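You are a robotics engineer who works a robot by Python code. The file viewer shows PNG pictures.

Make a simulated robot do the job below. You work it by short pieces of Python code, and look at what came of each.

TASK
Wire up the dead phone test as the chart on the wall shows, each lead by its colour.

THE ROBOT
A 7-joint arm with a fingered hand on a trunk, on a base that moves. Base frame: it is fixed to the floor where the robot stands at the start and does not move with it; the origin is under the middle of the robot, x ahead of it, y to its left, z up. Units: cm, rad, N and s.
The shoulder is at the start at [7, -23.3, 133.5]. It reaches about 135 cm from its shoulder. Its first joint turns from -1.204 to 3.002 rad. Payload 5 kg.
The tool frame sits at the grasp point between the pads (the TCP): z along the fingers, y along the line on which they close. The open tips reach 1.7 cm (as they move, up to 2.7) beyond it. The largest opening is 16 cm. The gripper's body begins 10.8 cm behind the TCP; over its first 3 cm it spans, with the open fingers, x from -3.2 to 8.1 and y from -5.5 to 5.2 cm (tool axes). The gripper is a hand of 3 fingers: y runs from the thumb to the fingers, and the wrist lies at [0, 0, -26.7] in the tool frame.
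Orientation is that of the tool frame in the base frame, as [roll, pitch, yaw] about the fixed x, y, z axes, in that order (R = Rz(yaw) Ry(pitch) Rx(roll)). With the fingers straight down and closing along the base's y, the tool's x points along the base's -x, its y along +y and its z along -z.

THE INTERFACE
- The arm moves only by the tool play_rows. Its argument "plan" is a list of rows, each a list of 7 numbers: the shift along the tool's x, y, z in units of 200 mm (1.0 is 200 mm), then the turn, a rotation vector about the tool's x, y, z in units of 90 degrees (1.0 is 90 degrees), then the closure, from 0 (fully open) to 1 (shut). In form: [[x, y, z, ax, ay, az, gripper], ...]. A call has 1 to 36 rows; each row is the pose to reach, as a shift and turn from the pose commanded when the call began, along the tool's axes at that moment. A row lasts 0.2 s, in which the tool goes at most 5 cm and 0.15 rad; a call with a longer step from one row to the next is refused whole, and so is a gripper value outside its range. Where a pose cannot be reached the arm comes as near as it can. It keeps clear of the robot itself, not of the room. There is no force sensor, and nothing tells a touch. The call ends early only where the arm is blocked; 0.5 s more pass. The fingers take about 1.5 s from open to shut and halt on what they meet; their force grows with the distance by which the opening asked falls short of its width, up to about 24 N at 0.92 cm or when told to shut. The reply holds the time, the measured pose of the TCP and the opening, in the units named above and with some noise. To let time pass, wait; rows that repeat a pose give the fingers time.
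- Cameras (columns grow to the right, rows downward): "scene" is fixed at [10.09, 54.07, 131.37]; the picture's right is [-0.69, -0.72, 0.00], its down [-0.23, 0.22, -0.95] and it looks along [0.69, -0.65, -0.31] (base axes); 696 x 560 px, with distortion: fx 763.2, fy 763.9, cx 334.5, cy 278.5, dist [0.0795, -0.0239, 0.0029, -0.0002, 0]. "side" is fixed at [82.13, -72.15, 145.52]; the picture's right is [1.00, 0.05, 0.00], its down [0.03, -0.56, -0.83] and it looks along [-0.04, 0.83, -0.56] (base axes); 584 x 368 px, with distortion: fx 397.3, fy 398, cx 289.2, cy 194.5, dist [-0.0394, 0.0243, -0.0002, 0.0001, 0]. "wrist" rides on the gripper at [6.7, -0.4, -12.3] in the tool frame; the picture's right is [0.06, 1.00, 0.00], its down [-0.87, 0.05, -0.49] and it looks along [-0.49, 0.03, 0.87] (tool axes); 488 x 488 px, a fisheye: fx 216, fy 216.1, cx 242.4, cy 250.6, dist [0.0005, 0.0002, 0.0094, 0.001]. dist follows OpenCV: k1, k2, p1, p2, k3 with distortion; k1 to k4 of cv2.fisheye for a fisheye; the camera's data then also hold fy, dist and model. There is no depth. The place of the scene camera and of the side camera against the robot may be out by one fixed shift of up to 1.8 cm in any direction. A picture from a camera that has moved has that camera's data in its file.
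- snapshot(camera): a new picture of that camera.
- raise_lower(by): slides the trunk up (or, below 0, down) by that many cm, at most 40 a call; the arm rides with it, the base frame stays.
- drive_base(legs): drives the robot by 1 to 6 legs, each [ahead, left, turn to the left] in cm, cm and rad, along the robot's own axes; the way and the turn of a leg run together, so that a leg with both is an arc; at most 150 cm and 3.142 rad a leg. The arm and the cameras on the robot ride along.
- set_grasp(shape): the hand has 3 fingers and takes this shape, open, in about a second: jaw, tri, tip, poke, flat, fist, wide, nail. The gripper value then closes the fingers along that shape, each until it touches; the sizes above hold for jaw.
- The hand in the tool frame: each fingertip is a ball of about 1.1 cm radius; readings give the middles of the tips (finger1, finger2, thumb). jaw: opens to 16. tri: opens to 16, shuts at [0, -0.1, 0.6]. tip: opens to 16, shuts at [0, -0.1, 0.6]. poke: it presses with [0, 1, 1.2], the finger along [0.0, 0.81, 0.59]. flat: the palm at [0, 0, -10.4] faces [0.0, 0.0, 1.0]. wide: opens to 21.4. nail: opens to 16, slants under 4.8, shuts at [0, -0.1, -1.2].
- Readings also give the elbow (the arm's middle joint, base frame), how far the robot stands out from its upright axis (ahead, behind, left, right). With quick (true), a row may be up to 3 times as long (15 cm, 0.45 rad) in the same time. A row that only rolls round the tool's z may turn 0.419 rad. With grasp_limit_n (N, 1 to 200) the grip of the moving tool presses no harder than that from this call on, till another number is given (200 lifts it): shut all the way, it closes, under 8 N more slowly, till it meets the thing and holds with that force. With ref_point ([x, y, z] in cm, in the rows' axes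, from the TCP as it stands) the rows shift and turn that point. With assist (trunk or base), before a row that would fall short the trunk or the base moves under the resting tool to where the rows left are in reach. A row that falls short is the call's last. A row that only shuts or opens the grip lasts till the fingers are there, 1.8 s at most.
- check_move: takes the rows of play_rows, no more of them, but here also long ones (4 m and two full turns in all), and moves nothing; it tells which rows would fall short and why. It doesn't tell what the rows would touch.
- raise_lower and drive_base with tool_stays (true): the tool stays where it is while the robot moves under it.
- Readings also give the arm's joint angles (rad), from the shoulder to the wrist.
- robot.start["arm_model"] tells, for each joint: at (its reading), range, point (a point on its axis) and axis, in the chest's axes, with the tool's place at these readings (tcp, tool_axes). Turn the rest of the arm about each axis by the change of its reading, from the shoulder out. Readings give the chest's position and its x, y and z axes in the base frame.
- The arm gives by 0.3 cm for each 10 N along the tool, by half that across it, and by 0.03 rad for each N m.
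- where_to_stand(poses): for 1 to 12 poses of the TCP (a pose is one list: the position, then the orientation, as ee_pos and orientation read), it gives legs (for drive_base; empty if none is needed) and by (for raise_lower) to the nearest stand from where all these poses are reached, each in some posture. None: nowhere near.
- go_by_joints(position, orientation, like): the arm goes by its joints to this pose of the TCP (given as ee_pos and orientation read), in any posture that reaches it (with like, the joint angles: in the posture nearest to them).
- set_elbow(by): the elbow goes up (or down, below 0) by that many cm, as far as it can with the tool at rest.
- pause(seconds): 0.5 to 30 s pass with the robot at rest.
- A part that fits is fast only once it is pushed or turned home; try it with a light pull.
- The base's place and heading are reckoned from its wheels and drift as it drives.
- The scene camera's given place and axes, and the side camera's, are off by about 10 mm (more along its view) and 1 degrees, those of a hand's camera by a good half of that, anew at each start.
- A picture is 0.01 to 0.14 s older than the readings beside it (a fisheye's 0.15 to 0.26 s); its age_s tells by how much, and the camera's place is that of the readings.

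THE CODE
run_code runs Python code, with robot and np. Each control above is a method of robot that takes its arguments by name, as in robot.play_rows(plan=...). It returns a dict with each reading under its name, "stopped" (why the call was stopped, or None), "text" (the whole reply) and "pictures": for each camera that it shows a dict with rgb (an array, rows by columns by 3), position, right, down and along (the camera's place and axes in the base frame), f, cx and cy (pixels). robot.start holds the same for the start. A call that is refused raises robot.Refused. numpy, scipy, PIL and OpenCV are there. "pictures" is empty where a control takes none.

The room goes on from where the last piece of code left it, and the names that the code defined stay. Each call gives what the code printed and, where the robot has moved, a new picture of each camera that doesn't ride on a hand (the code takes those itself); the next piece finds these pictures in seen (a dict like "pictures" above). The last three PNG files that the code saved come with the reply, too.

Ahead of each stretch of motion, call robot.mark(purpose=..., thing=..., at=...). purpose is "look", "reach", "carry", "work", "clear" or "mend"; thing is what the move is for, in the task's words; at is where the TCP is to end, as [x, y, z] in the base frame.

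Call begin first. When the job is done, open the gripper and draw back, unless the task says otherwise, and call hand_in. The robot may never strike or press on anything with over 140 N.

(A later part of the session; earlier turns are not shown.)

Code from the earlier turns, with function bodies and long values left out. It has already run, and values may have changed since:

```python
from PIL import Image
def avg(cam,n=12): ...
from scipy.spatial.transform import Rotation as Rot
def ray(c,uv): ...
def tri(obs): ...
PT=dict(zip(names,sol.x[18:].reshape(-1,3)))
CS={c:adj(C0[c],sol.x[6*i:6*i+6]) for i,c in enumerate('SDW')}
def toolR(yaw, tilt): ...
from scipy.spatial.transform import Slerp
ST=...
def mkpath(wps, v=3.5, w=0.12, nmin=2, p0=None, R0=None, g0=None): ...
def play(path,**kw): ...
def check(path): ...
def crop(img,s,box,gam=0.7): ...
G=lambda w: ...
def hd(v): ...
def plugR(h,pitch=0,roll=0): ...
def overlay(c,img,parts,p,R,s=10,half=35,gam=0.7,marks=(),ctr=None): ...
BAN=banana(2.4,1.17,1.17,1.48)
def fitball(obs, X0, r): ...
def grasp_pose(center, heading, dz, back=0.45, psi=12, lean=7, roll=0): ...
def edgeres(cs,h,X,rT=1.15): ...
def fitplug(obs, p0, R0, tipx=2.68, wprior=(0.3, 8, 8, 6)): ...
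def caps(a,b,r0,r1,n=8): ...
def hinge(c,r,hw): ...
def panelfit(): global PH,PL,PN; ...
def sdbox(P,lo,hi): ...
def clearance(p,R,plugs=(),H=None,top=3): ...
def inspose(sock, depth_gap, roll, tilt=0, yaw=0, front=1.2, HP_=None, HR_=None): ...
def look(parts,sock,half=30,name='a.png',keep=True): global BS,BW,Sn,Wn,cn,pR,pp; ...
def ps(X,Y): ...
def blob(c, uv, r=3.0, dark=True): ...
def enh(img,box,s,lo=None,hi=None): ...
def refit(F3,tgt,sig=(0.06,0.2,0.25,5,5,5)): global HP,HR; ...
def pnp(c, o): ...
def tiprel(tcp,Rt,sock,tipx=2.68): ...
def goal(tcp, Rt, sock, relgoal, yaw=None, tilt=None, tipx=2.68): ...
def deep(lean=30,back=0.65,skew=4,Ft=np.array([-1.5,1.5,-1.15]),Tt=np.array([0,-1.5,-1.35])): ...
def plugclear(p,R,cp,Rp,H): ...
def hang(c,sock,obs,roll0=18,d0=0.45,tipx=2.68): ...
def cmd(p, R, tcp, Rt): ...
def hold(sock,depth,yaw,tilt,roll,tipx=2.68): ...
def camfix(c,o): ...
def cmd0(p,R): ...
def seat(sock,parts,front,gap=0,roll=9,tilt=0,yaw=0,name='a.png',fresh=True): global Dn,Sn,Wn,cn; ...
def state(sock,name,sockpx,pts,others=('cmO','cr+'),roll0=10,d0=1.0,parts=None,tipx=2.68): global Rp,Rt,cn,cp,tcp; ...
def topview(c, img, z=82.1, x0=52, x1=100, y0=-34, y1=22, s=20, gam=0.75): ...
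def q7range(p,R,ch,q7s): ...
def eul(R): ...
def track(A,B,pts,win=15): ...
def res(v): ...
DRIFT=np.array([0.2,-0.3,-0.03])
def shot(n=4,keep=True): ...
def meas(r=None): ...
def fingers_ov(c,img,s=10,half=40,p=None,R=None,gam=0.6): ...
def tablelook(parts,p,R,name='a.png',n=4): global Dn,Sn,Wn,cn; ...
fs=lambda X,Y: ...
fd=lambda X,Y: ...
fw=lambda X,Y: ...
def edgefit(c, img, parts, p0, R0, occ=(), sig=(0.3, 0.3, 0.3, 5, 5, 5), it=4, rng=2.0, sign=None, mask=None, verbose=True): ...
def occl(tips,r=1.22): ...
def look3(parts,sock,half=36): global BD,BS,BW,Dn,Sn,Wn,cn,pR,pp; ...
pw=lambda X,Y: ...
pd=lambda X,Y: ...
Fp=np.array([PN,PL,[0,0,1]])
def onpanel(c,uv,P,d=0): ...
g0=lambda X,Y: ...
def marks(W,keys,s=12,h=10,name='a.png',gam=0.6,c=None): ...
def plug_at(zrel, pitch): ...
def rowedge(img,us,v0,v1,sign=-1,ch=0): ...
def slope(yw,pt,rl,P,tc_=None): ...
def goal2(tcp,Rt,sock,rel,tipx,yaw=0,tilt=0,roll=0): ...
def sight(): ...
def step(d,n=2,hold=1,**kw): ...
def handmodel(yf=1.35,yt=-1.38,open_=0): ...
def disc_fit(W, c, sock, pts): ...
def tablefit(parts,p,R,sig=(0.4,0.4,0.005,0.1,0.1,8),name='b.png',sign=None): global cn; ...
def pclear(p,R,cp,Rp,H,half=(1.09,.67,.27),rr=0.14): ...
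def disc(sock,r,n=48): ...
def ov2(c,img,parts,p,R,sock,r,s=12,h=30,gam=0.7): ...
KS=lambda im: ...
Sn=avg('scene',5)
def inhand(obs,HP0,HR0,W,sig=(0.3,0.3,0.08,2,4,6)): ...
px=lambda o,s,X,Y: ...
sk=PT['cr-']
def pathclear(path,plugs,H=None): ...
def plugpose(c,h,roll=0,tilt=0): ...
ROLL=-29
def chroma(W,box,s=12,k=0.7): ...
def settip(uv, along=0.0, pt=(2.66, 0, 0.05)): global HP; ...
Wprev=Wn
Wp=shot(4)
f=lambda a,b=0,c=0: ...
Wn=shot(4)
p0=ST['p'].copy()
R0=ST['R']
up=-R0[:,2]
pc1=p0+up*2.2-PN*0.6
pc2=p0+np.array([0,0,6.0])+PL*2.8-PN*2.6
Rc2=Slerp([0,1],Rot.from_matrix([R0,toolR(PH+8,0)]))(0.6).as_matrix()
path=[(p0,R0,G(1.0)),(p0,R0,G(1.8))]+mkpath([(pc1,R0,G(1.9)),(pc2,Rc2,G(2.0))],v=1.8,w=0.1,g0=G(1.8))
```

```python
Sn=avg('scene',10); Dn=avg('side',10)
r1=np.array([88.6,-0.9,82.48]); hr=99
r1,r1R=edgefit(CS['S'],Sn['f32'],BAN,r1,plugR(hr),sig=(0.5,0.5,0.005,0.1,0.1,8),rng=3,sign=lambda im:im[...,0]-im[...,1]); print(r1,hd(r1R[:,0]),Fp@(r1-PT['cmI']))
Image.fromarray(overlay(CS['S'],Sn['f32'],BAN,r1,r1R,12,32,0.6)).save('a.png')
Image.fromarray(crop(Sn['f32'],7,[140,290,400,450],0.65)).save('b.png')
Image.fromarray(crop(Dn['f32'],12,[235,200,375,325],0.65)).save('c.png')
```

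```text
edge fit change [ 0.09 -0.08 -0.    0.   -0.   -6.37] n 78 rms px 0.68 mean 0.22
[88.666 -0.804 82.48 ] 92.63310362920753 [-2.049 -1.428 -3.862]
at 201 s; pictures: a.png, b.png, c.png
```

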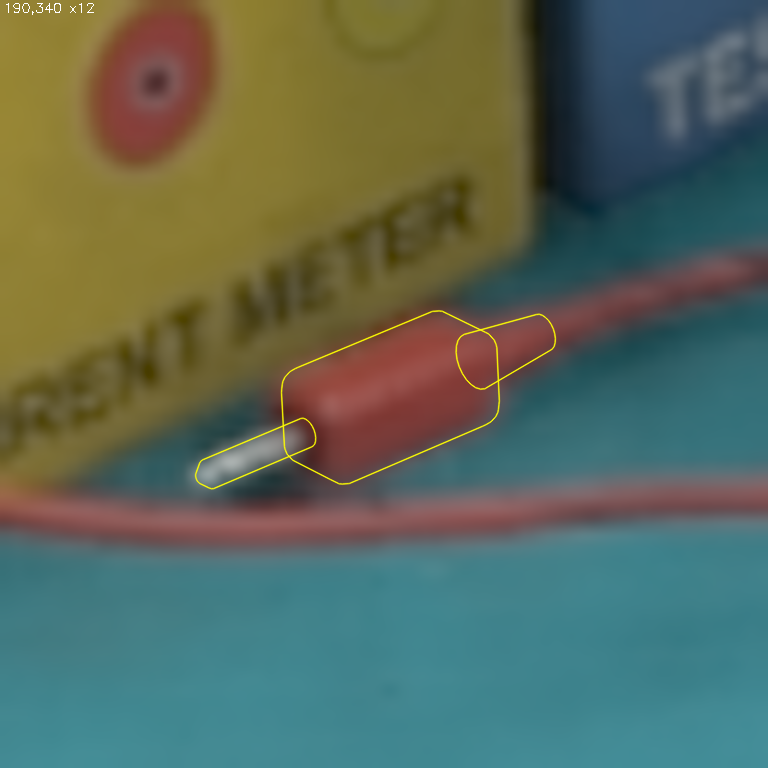

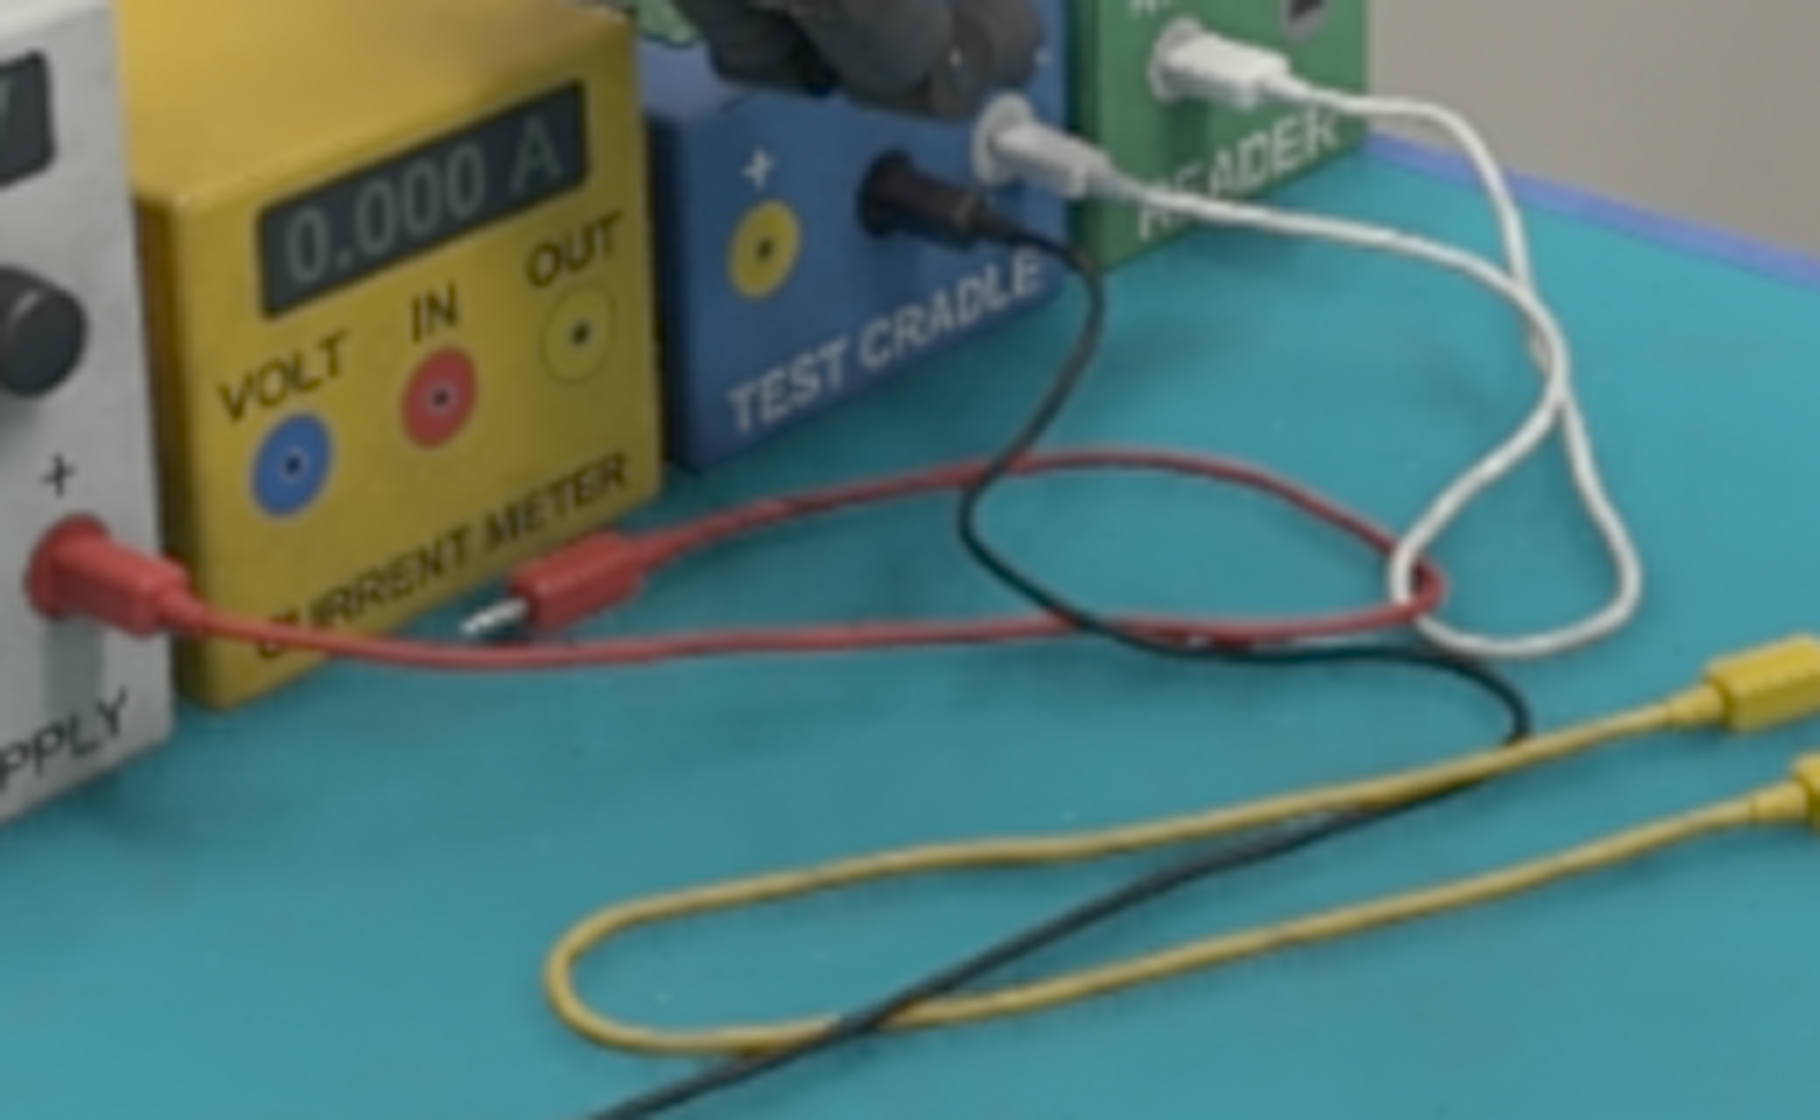

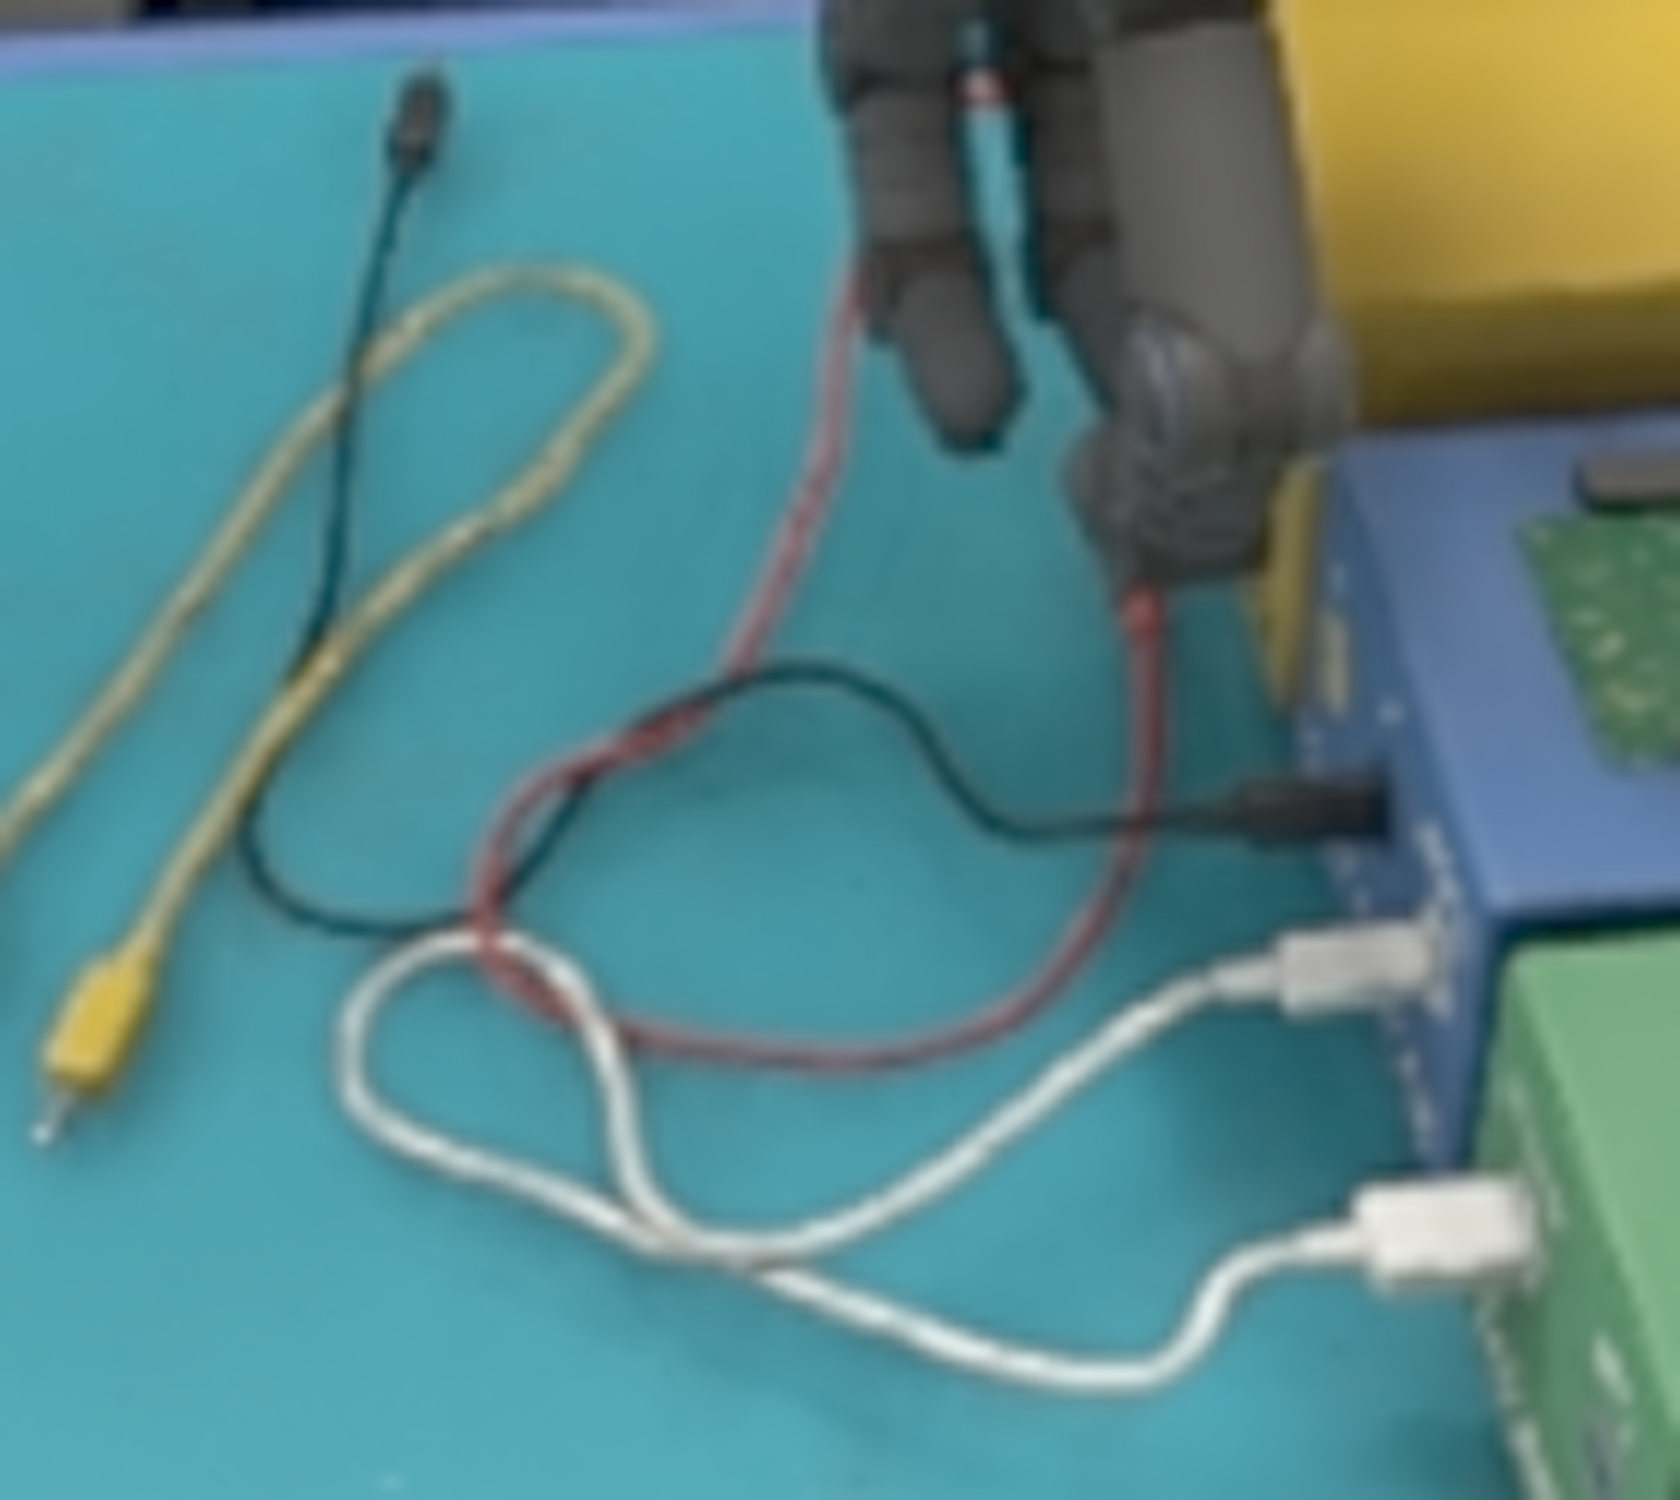

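```python
def dens(P,n=12):
    P=np.array(P,float); return np.vstack([np.linspace(P[i],P[i+1],n,endpoint=False) for i in range(len(P)-1)]+[P[-1:]])
def cord3(Sp,Dp,oS,sS,oD,sD):
    out=[]; DD=[ray(CS['D'],px(oD,sD,*q)) for q in dens(Dp)]; a0=CS['S']['position']; b0=CS['D']['position']
    for q in Sp:
        a=ray(CS['S'],px(oS,sS,*q)); best=None
        for b in DD:
            t=np.linalg.lstsq(np.c_[a,-b],b0-a0,rcond=None)[0]; A=a0+a*t[0]; B=b0+b*t[1]; d=np.linalg.norm(A-B)+max(0,81.9-A[2])
            if best is None or d<best[0]: best=(d,(A+B)/2)
        out.append(best[1]); print(best[1].round(1),round(best[0],2),end='; ')
    print(); return np.array(out)
R2S=cord3([(300,635),(400,655),(500,660),(700,645),(900,632),(1050,622),(1200,630),(1300,625),(1420,605)],[(985,90),(890,180),(850,290),(830,430),(800,530),(760,620),(700,715),(600,750),(510,815),(485,900)],(140,290),7,(235,200),12)
K1S=cord3([(1050,245),(1095,290),(1070,385),(1020,455),(968,520),(1000,580),(1060,615),(1150,650)],[(1230,815),(1020,830),(965,790),(910,715),(820,668),(740,680),(640,725)],(140,290),7,(235,200),12)
R1S=cord3([(720,525),(850,490),(980,468),(1120,458),(1260,480),(1380,545)],[(1143,620),(1148,780),(1115,900),(1040,1000),(900,1055),(700,1045),(560,1005)],(140,290),7,(235,200),12)
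```

```text
[84.5  7.9 86. ] 0.01; [83.6  6.6 85.5] 0.07; [83.1  4.8 85. ] 0.03; [82.6  0.8 84. ] 0.05; [81.5 -3.  83.3] 0.03; [80.4 -5.7 82.9] 0.01; [78.1 -7.5 82.9] 0.02; [76.9 -8.9 83. ] 0.04; [ 76.3 -11.3  82.9] 0.41; 
[ 87.8 -12.2  86.4] 0.01; [ 86.3 -12.   86. ] 0.1; [83.  -8.5 86.1] 0.02; [83.2 -7.4 84.9] 0.01; [83.5 -6.3 83.7] 0.03; [81.6 -5.5 83.4] 0.01; [80.2 -5.9 83.1] 0.06; [78.9 -6.6 82.7] 0.57; 
[88.7 -4.2 82.5] 0.08; [88.6 -7.4 82.2] 0.06; [ 87.8 -10.2  82. ] 0.04; [ 86.1 -12.6  82. ] 0.02; [ 83.2 -13.8  82.2] 0.09; [ 79.4 -13.5  82.2] 0.03;
at 201 s; pictures: none, as the robot has not moved
```

```python
def cordclear(p,R,C,H):
    C=dens(C,6); out=[]
    for nm,(Q,r) in H.items():
        P=Q@R.T+p; d=np.linalg.norm(P[:,None]-C[None],axis=2)-r[:,None]-0.22; out.append((round(float(d.min()),2),nm))
    return sorted(out)[:2]
Hc=handmodel(1.35,-1.38); PLG=('ps+','cr-','crD')
def knuckle(c,a=6,lean=4,roll=-24,press=0.0,dF=0.62):
    R=Rot.from_rotvec(np.radians(roll)*PN).as_matrix()@toolR(PH+a,lean)
    k=np.array(c,float)+PN*dF; k[2]=82.48+0.585+1.15-press
    return k-R@np.array([-1.5,3.85,-1.75]),R
r1b=np.array([86.25,-3.1,82.48])
for c in(r1,(r1+r1b)/2,r1b):
    p,R=knuckle(c); print(p.round(2),clearance(p,R,PLG,Hc,4),plugclear(p,R,c,r1R,Hc),cordclear(p,R,R2S,Hc),cordclear(p,R,K1S[[0,1,3,4,5,6]],Hc))
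pk,Rk=knuckle(r1)
path=mkpath([(pk+[-1.0,-0.6,3.5],Rk,G(0.7)),(pk+[-0.15,0,1.1],Rk,G(0.5)),(pk+[0,0,0.45],Rk,G(0.5))],v=1.6,w=0.1); check(path); pathclear(path,PLG)
```

```text
[88.99 -5.19 84.14] [(-0.03, 'Fdist', 'cm'), (0.11, 'Fmid', 'cm'), (0.43, 'Fprox', 'cm'), (0.65, 'Tmid', 'cr')] [(0.02, 'Fmid', 'body'), (0.07, 'Fdist', 'body')] [(1.67, 'Bprox'), (2.12, 'Bmid')] [(2.7, 'Tmid'), (3.08, 'Bdist')]
[87.78 -6.34 84.14] [(1.0, 'Bmid', 'table'), (1.05, 'Bdist', 'table'), (1.07, 'Fmid', 'table'), (1.12, 'Fdist', 'table')] [(0.02, 'Fmid', 'body'), (0.07, 'Fdist', 'body')] [(1.41, 'Bprox'), (1.56, 'Bmid')] [(1.35, 'Tmid'), (1.51, 'Bdist')]
[86.57 -7.48 84.14] [(0.47, 'Tdist', 'relief cr-'), (0.47, 'Tmid', 'relief cr-'), (1.0, 'Bmid', 'table'), (1.03, 'Tmid', 'plug cr-')] [(0.02, 'Fmid', 'body'), (0.07, 'Fdist', 'body')] [(0.99, 'Bmid'), (1.4, 'Bdist')] [(0.11, 'Bdist'), (0.39, 'Tmid')]
every row is in reach
fingertips at the last pose, as now bent (base frame): [[87.1, -3.7, 85.0], [90.0, -2.9, 85.1], [89.5, -6.9, 86.8]]
0 [86.8 -9.4 91.7] [(2.95, 'Fmid', 'cm')]
1 [87.  -8.3 90.9] [(2.47, 'Fdist', 'cm')]
2 [87.3 -7.2 89.9] [(1.93, 'Fdist', 'cm')]
3 [87.6 -6.4 88.8] [(1.48, 'Fdist', 'cm')]
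4 [88.  -5.8 87.6] [(1.04, 'Fdist', 'cm')]
5 [88.5 -5.3 86.3] [(0.5, 'Fdist', 'cm')]
6 [88.9 -5.2 85.1] [(0.07, 'Fdist', 'cm')]
7 [89.  -5.2 84.6] [(-0.03, 'Fdist', 'cm')]
at 201 s; pictures: scene, side
```

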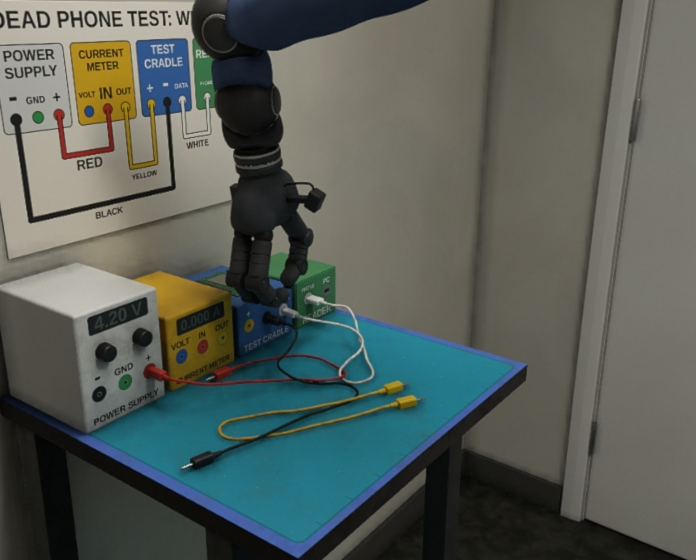

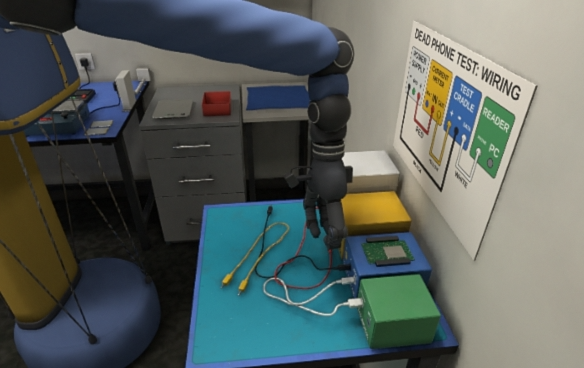

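```python
pk,Rk=knuckle(r1,a=5,lean=0,dF=0.1)
print(clearance(pk,Rk,PLG,Hc,4))
robot.mark(purpose='reach',thing='red lead: free plug, to slide it away from the meter',at=[float(x) for x in pk])
pk=pk+np.array([0,0.12,0])
path=mkpath([(pk+[-1.0,-0.6,3.5],Rk,G(0.7)),(pk+[-0.2,0,1.3],Rk,G(0.5)),(pk+[0,0,0.5],Rk,G(0.5))],v=1.6,w=0.1); play(path+[path[-1]],grasp_limit_n=16)
tablelook(BAN,r1,r1R)
Image.fromarray(crop(Wn['f32'],4,[120,110,480,400],0.6)).save('b.png')
m=marks(Wn,['cmV','cmI','cmO','cr+'],s=15,name='c.png')
```

```text
[(0.54, 'Fprox', 'cm'), (0.57, 'Fdist', 'cm'), (0.66, 'Fmid', 'cm'), (0.86, 'palm', 'cm')]
stopped None | t 203.0 | pos [88.25 -5.18 84.92] err [-0.026 -0.051  0.191] roterr deg [-0.004 -0.263  0.166] | open 0.58
  tips [[1.51, 1.33, -1.21], [-1.53, 1.29, -1.24], [-0.01, -1.36, -1.42]] q [1.662, 0.429, -2.164, 1.155, -1.319, -0.063, 0.508] elbow [52.45, -10.54, 136.63]
tcp [88.313 -5.228 84.985] tips (B,F,T) in plug frame [array([-3.  ,  2.34,  3.12]), array([-2.46, -0.65,  3.06]), array([-5.04,  0.36,  4.36])]
at 203 s; pictures: scene, side, a.png, b.png, c.png
```

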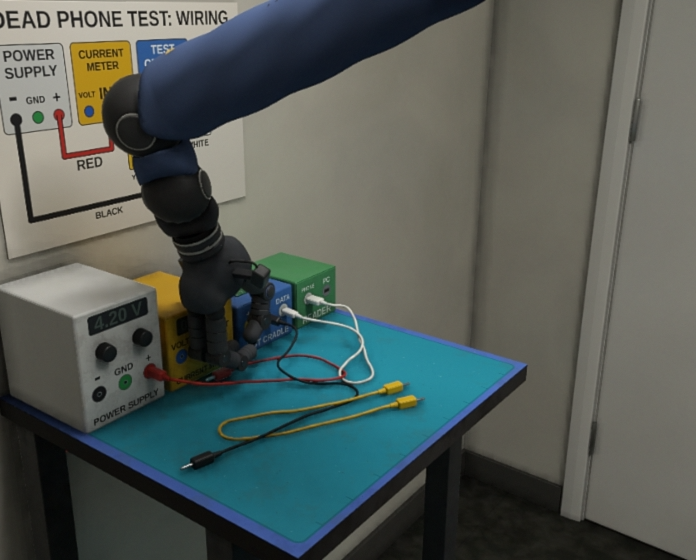

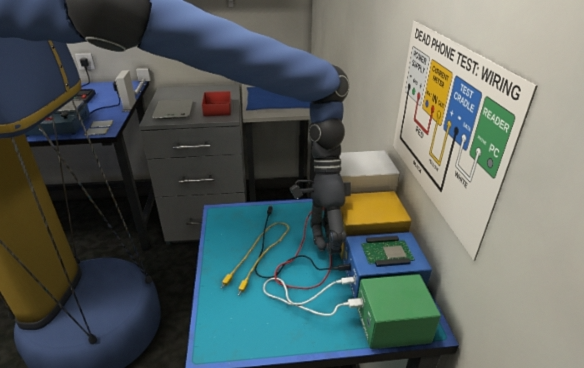

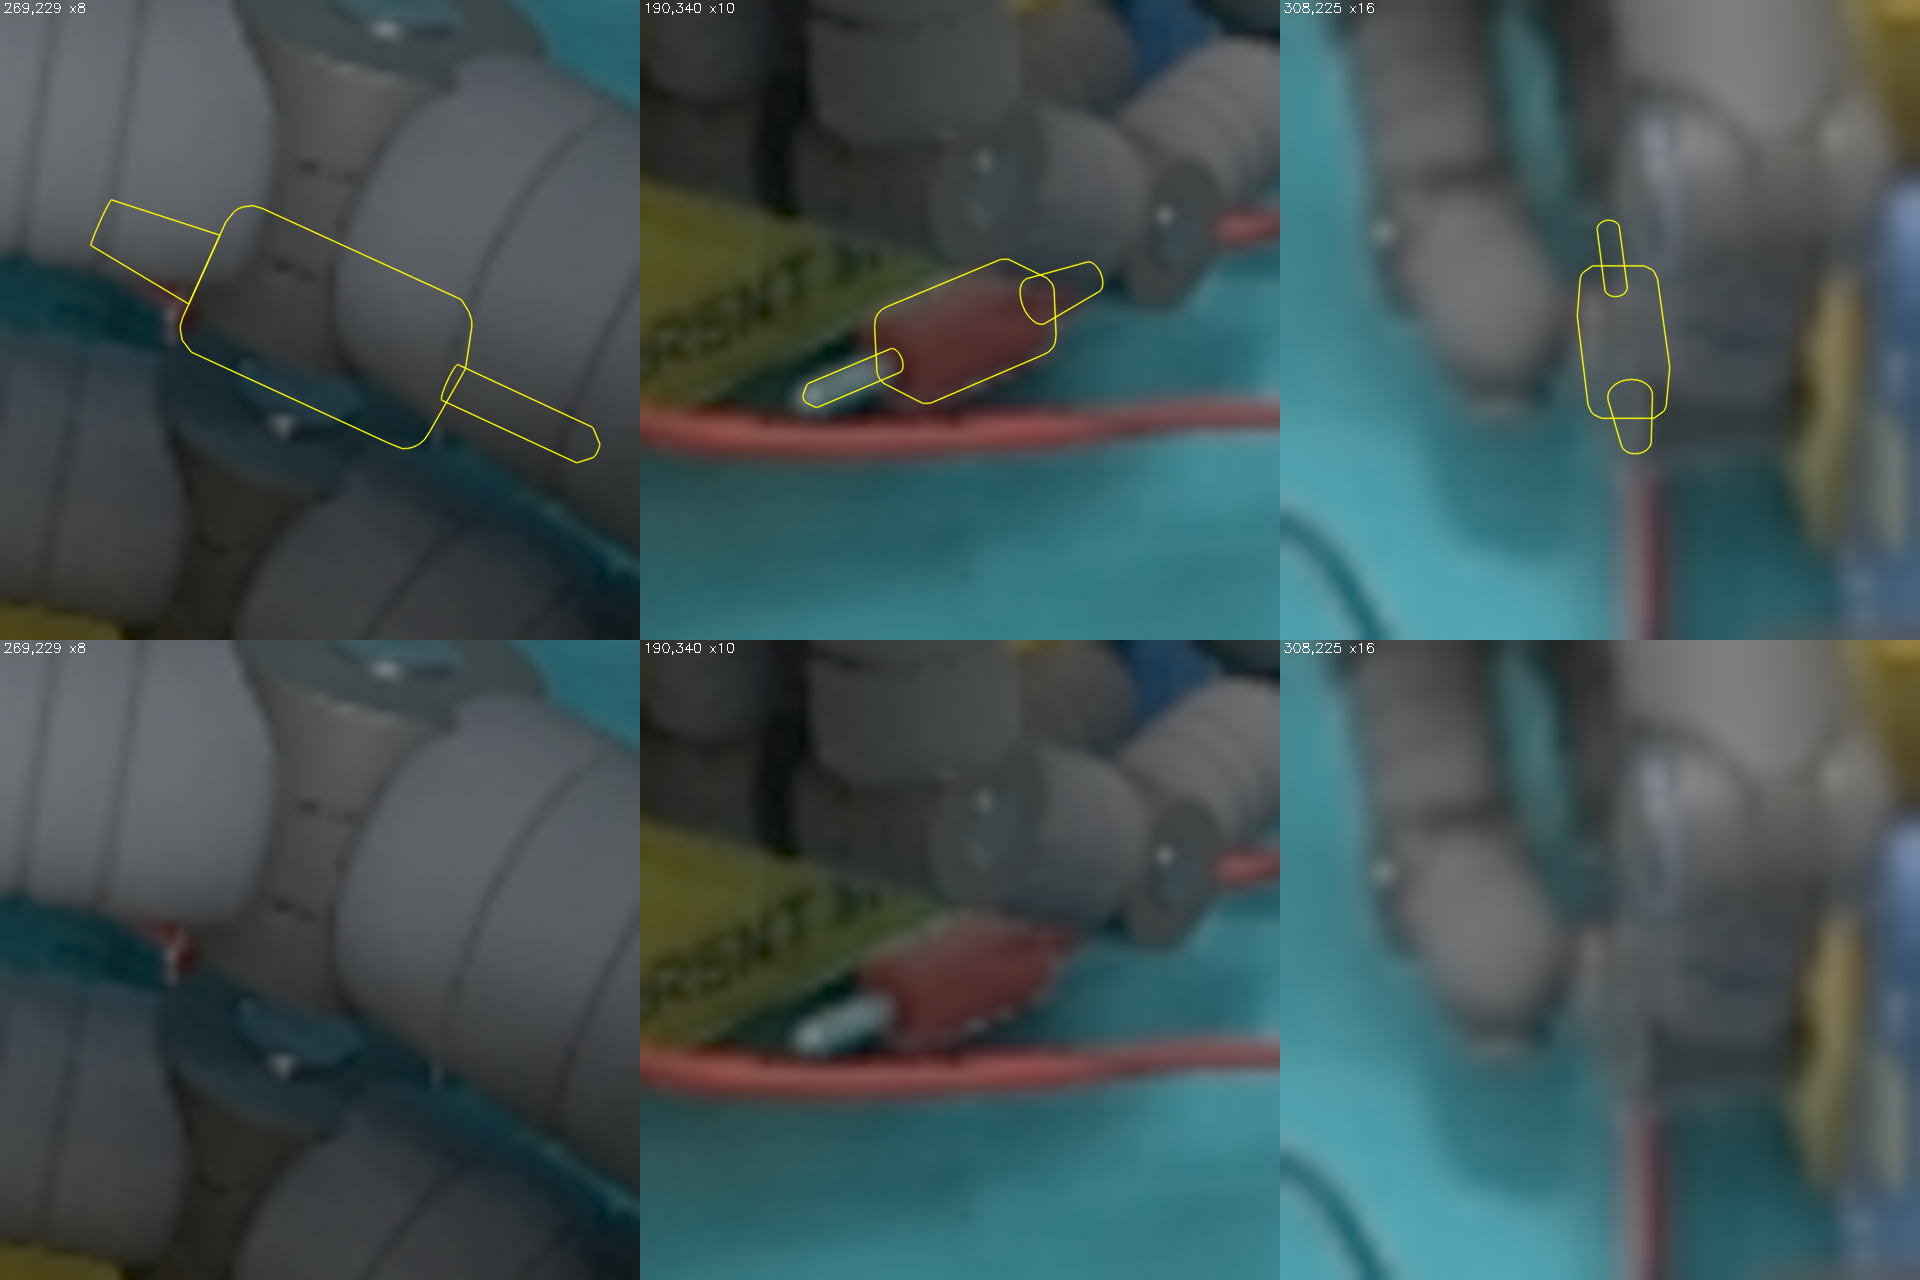

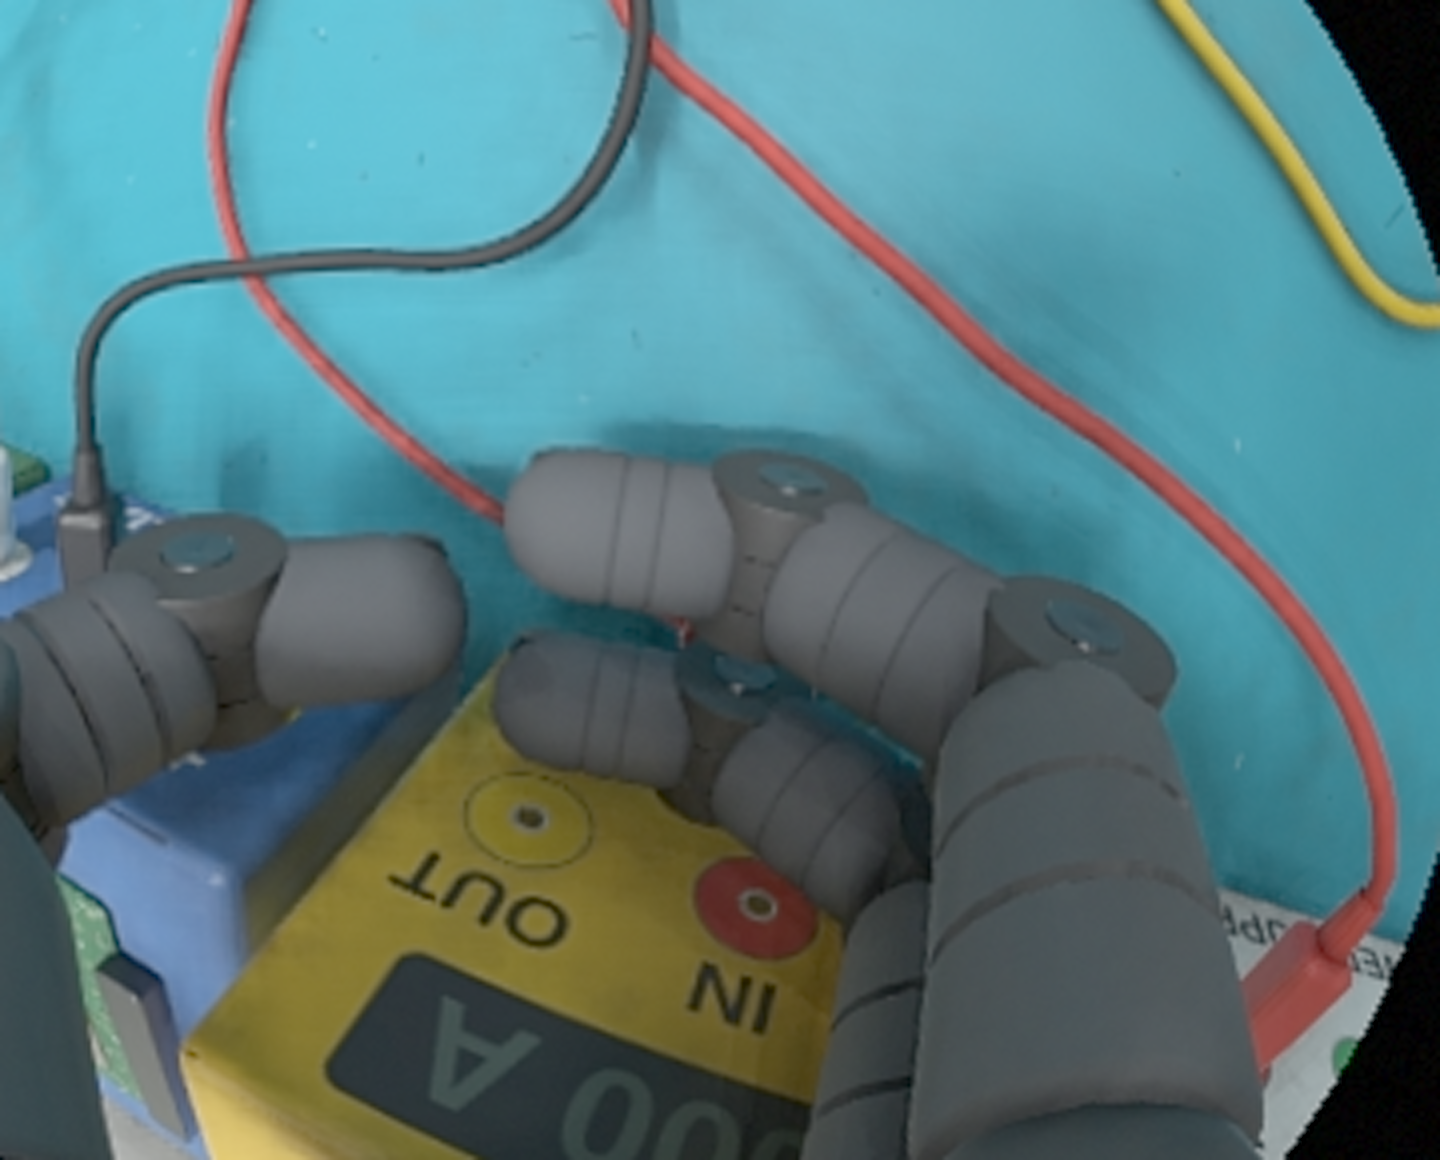

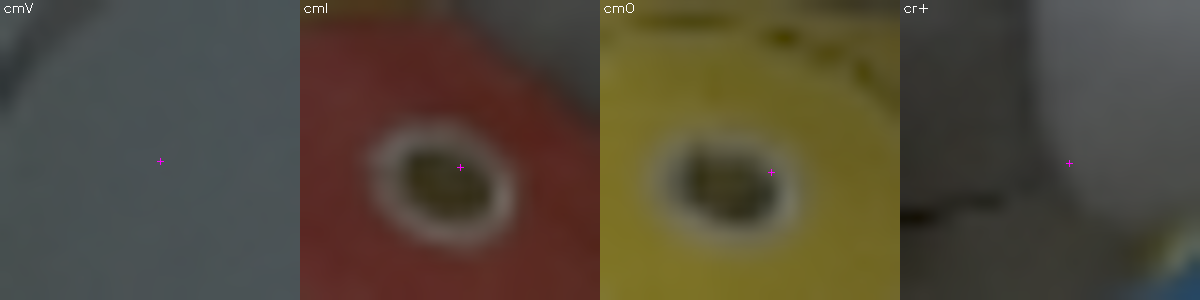

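```python
cn,tcp,Rt=camfix(Wn,{'cmI':m('cmI',446,185),'cmO':m('cmO',730,185)})
def hingept(uv,x):
    d=Rt.T@ray(cn,uv); o=Rt.T@(cn['position']-tcp); return o+d*(x-o[0])/d[0]
print(hingept(px((120,110),4,792,478),2.65),hingept(px((120,110),4,742,674),-0.35),hingept(px((120,110),4,197,552),1.3))
Bh=tri([(cn,px((120,110),4,792,478)),(CS['S'],px((190,340),10,1165-640,232))]) if False else None
a=ray(cn,px((120,110),4,792,478)); b=ray(CS['S'],px((190,340),10,1168-640,232)); t=np.linalg.lstsq(np.c_[a,-b],CS['S']['position']-cn['position'],rcond=None)[0]; print('B hinge face',Rt.T@(cn['position']+a*t[0]-tcp),Rt.T@(CS['S']['position']+b*t[1]-tcp))
k=tcp+Rt@np.array([-1.5,3.85,-1.75]); print('F hinge',k,'over plug',r1R.T@(k-r1))
```

```text
shift [ 0.034  0.086 -0.182] res [-1.7  0.   2.  -0.1]
[ 2.65   3.711 -1.967] [-0.35   3.66  -2.003] [ 1.3   -3.707 -2.19 ]
B hinge face [ 2.562  3.799 -1.758] [ 2.428  3.857 -1.838]
F hinge [88.829 -0.681 84.787] over plug [ 0.115 -0.169  2.307]
at 203 s; pictures: none, as the robot has not moved
```

```python
robot.mark(purpose='work',thing='red lead: slide the free plug away from the meter',at=[85.85,-7.4,84.1])
p0=ST['p'].copy(); R0=ST['R']; g=ST['g']
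r=play([(p0+[0,0,-z],R0,g) for z in(0.35,0.7,0.92,0.92)])
p1_=p0+[0,0,-0.92]
if r['ee_pos'][2]-DRIFT[2]-p1_[2]>0.3:
    D=r1b-r1; D[2]=0
    path=mkpath([(p1_+D*0.4,R0,g)],v=0.5); play(path+[path[-1]])
tablelook(BAN,r1+ (ST['p']-p1_),r1R)
```

```text
stopped None | t 203.9 | pos [88.2  -5.01 84.22] err [-0.076  0.119  0.411] roterr deg [ 0.065 -0.306  0.05 ] | open 0.57
  tips [[1.51, 1.33, -1.21], [-1.48, 1.26, -1.27], [-0.08, -1.49, -1.28]] q [1.651, 0.428, -2.162, 1.15, -1.312, -0.066, 0.506] elbow [52.59, -10.49, 136.24]
stopped None | t 205.0 | pos [87.34 -5.91 84.4 ] err [0.031 0.137 0.591] roterr deg [ 0.468 -0.269  0.037] | open 0.57
  tips [[1.51, 1.33, -1.21], [-1.47, 1.4, -1.14], [-0.08, -1.49, -1.28]] q [1.658, 0.456, -2.159, 1.187, -1.309, -0.079, 0.515] elbow [52.03, -11.74, 136.75]
tcp [87.463 -5.977 84.29 ] tips (B,F,T) in plug frame [array([-2.85,  2.22,  2.43]), array([-2.26, -0.7 ,  2.26]), array([-5.06,  0.14,  3.57])]
at 205 s; pictures: scene, side, a.png
```

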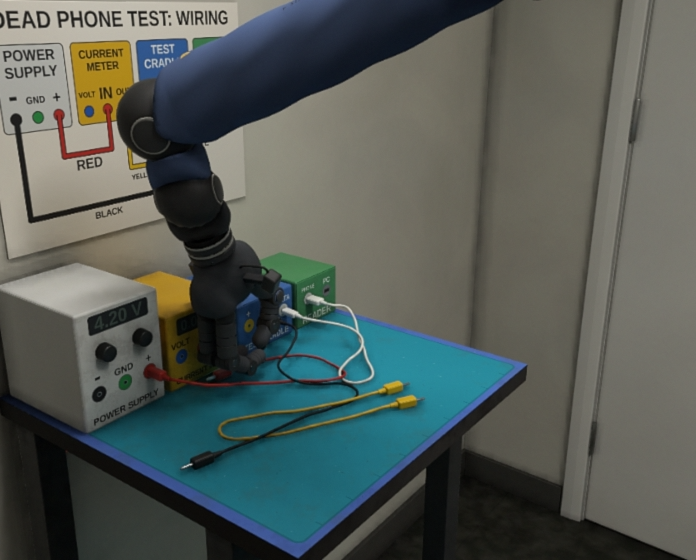

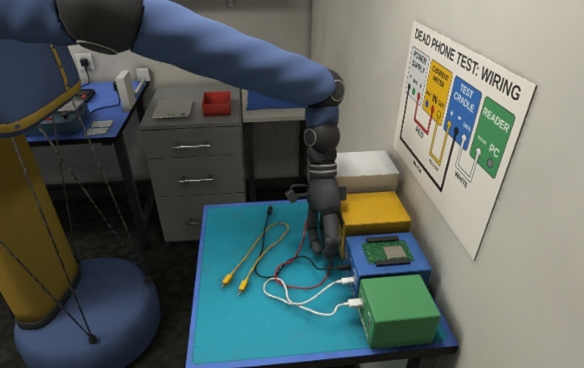

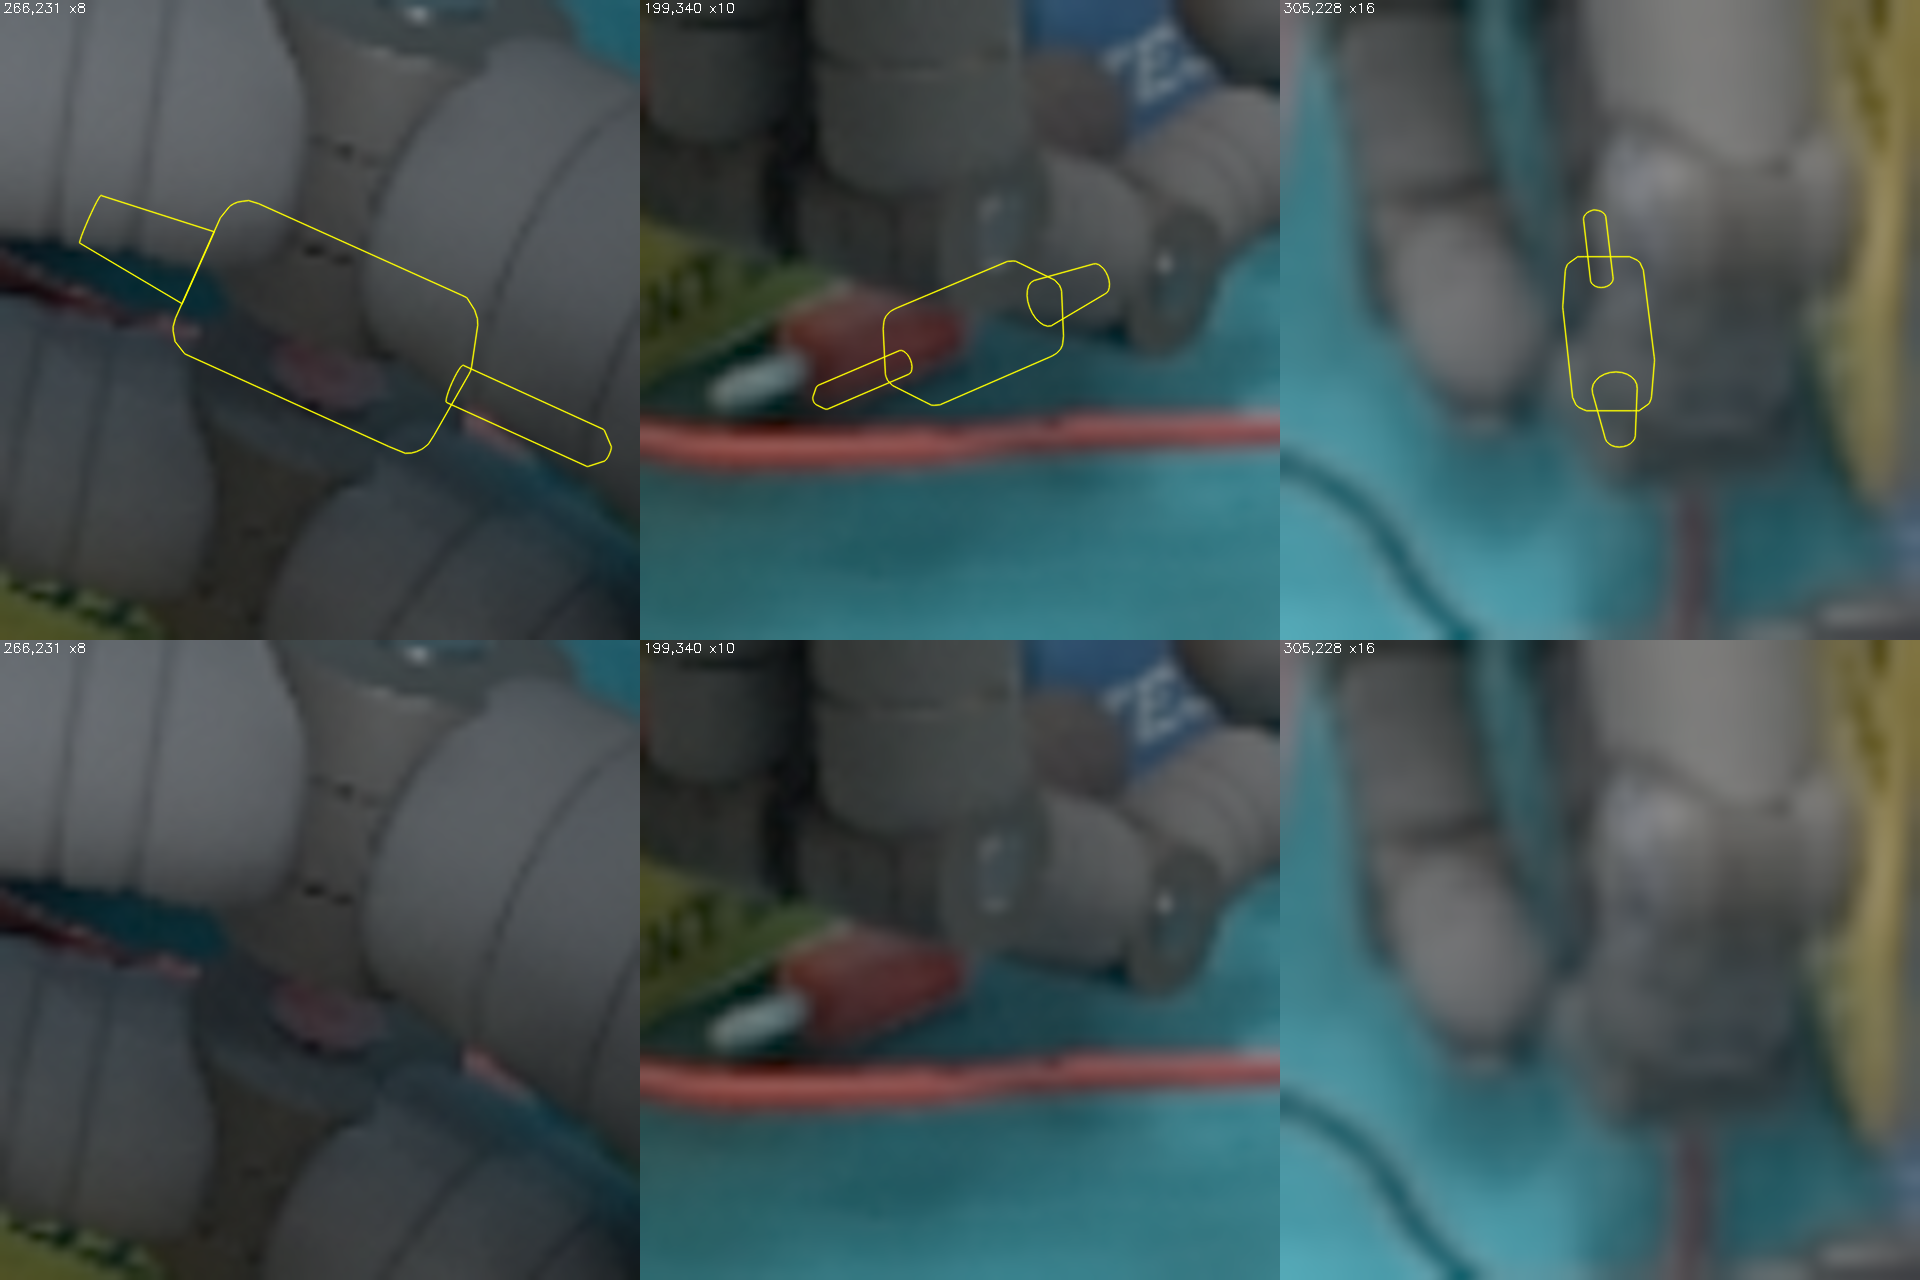

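```python
Sn=avg('scene',12)
r1n,r1Rn=edgefit(CS['S'],Sn['f32'],BAN,r1,r1R,sig=(0.5,0.5,0.05,10,2,8),rng=2,sign=lambda im:im[...,0]-im[...,1],mask=lambda u:u[0]<224); print(r1n,hd(r1Rn[:,0]))
Image.fromarray(np.hstack([overlay(CS['S'],Sn['f32'],BAN,r1,r1R,16,26,0.5),overlay(CS['S'],Sn['f32'],[],r1,r1R,16,26,0.5)])).save('a.png')
Image.fromarray(crop(Wn['f32'],6,[200,180,400,340],0.5)).save('b.png')
print(ST['last']['text'][:1200])
```

```text
edge fit change [  0.04   0.26  -0.01  10.63  -4.59 -26.94] n 37 rms px 0.60 mean 0.05
[88.404 -0.774 82.475] 65.40648485441322
clock: 205.0
ee_pos: [87.54, -6.21, 84.37]
orientation: [-2.731, -0.029, -2.909]
gripper_width: 0.57
shape: nail
fingertips: [[1.51, 1.33, -1.21], [-1.47, 1.4, -1.14], [-0.08, -1.49, -1.28]]
joint angles: [1.658, 0.456, -2.159, 1.187, -1.309, -0.079, 0.515]
elbow: [52.03, -11.74, 136.75]
joints allow a turn about the tool's z of: [2.443, -3.665]
trunk travel left (down, up): [-73.0, 21.0]
robot x, y, heading: [-6.56, 33.77, -0.004]
stands out: [99.2, 28.0, 28.0, 55.9]
chest position: [-6.11, 33.11, 133.98]
chest axes: [[1.0, -0.0013, -0.0051], [0.0013, 1.0, 0.0034], [0.0051, -0.0035, 1.0]]
at 205 s; pictures: a.png, b.png
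```

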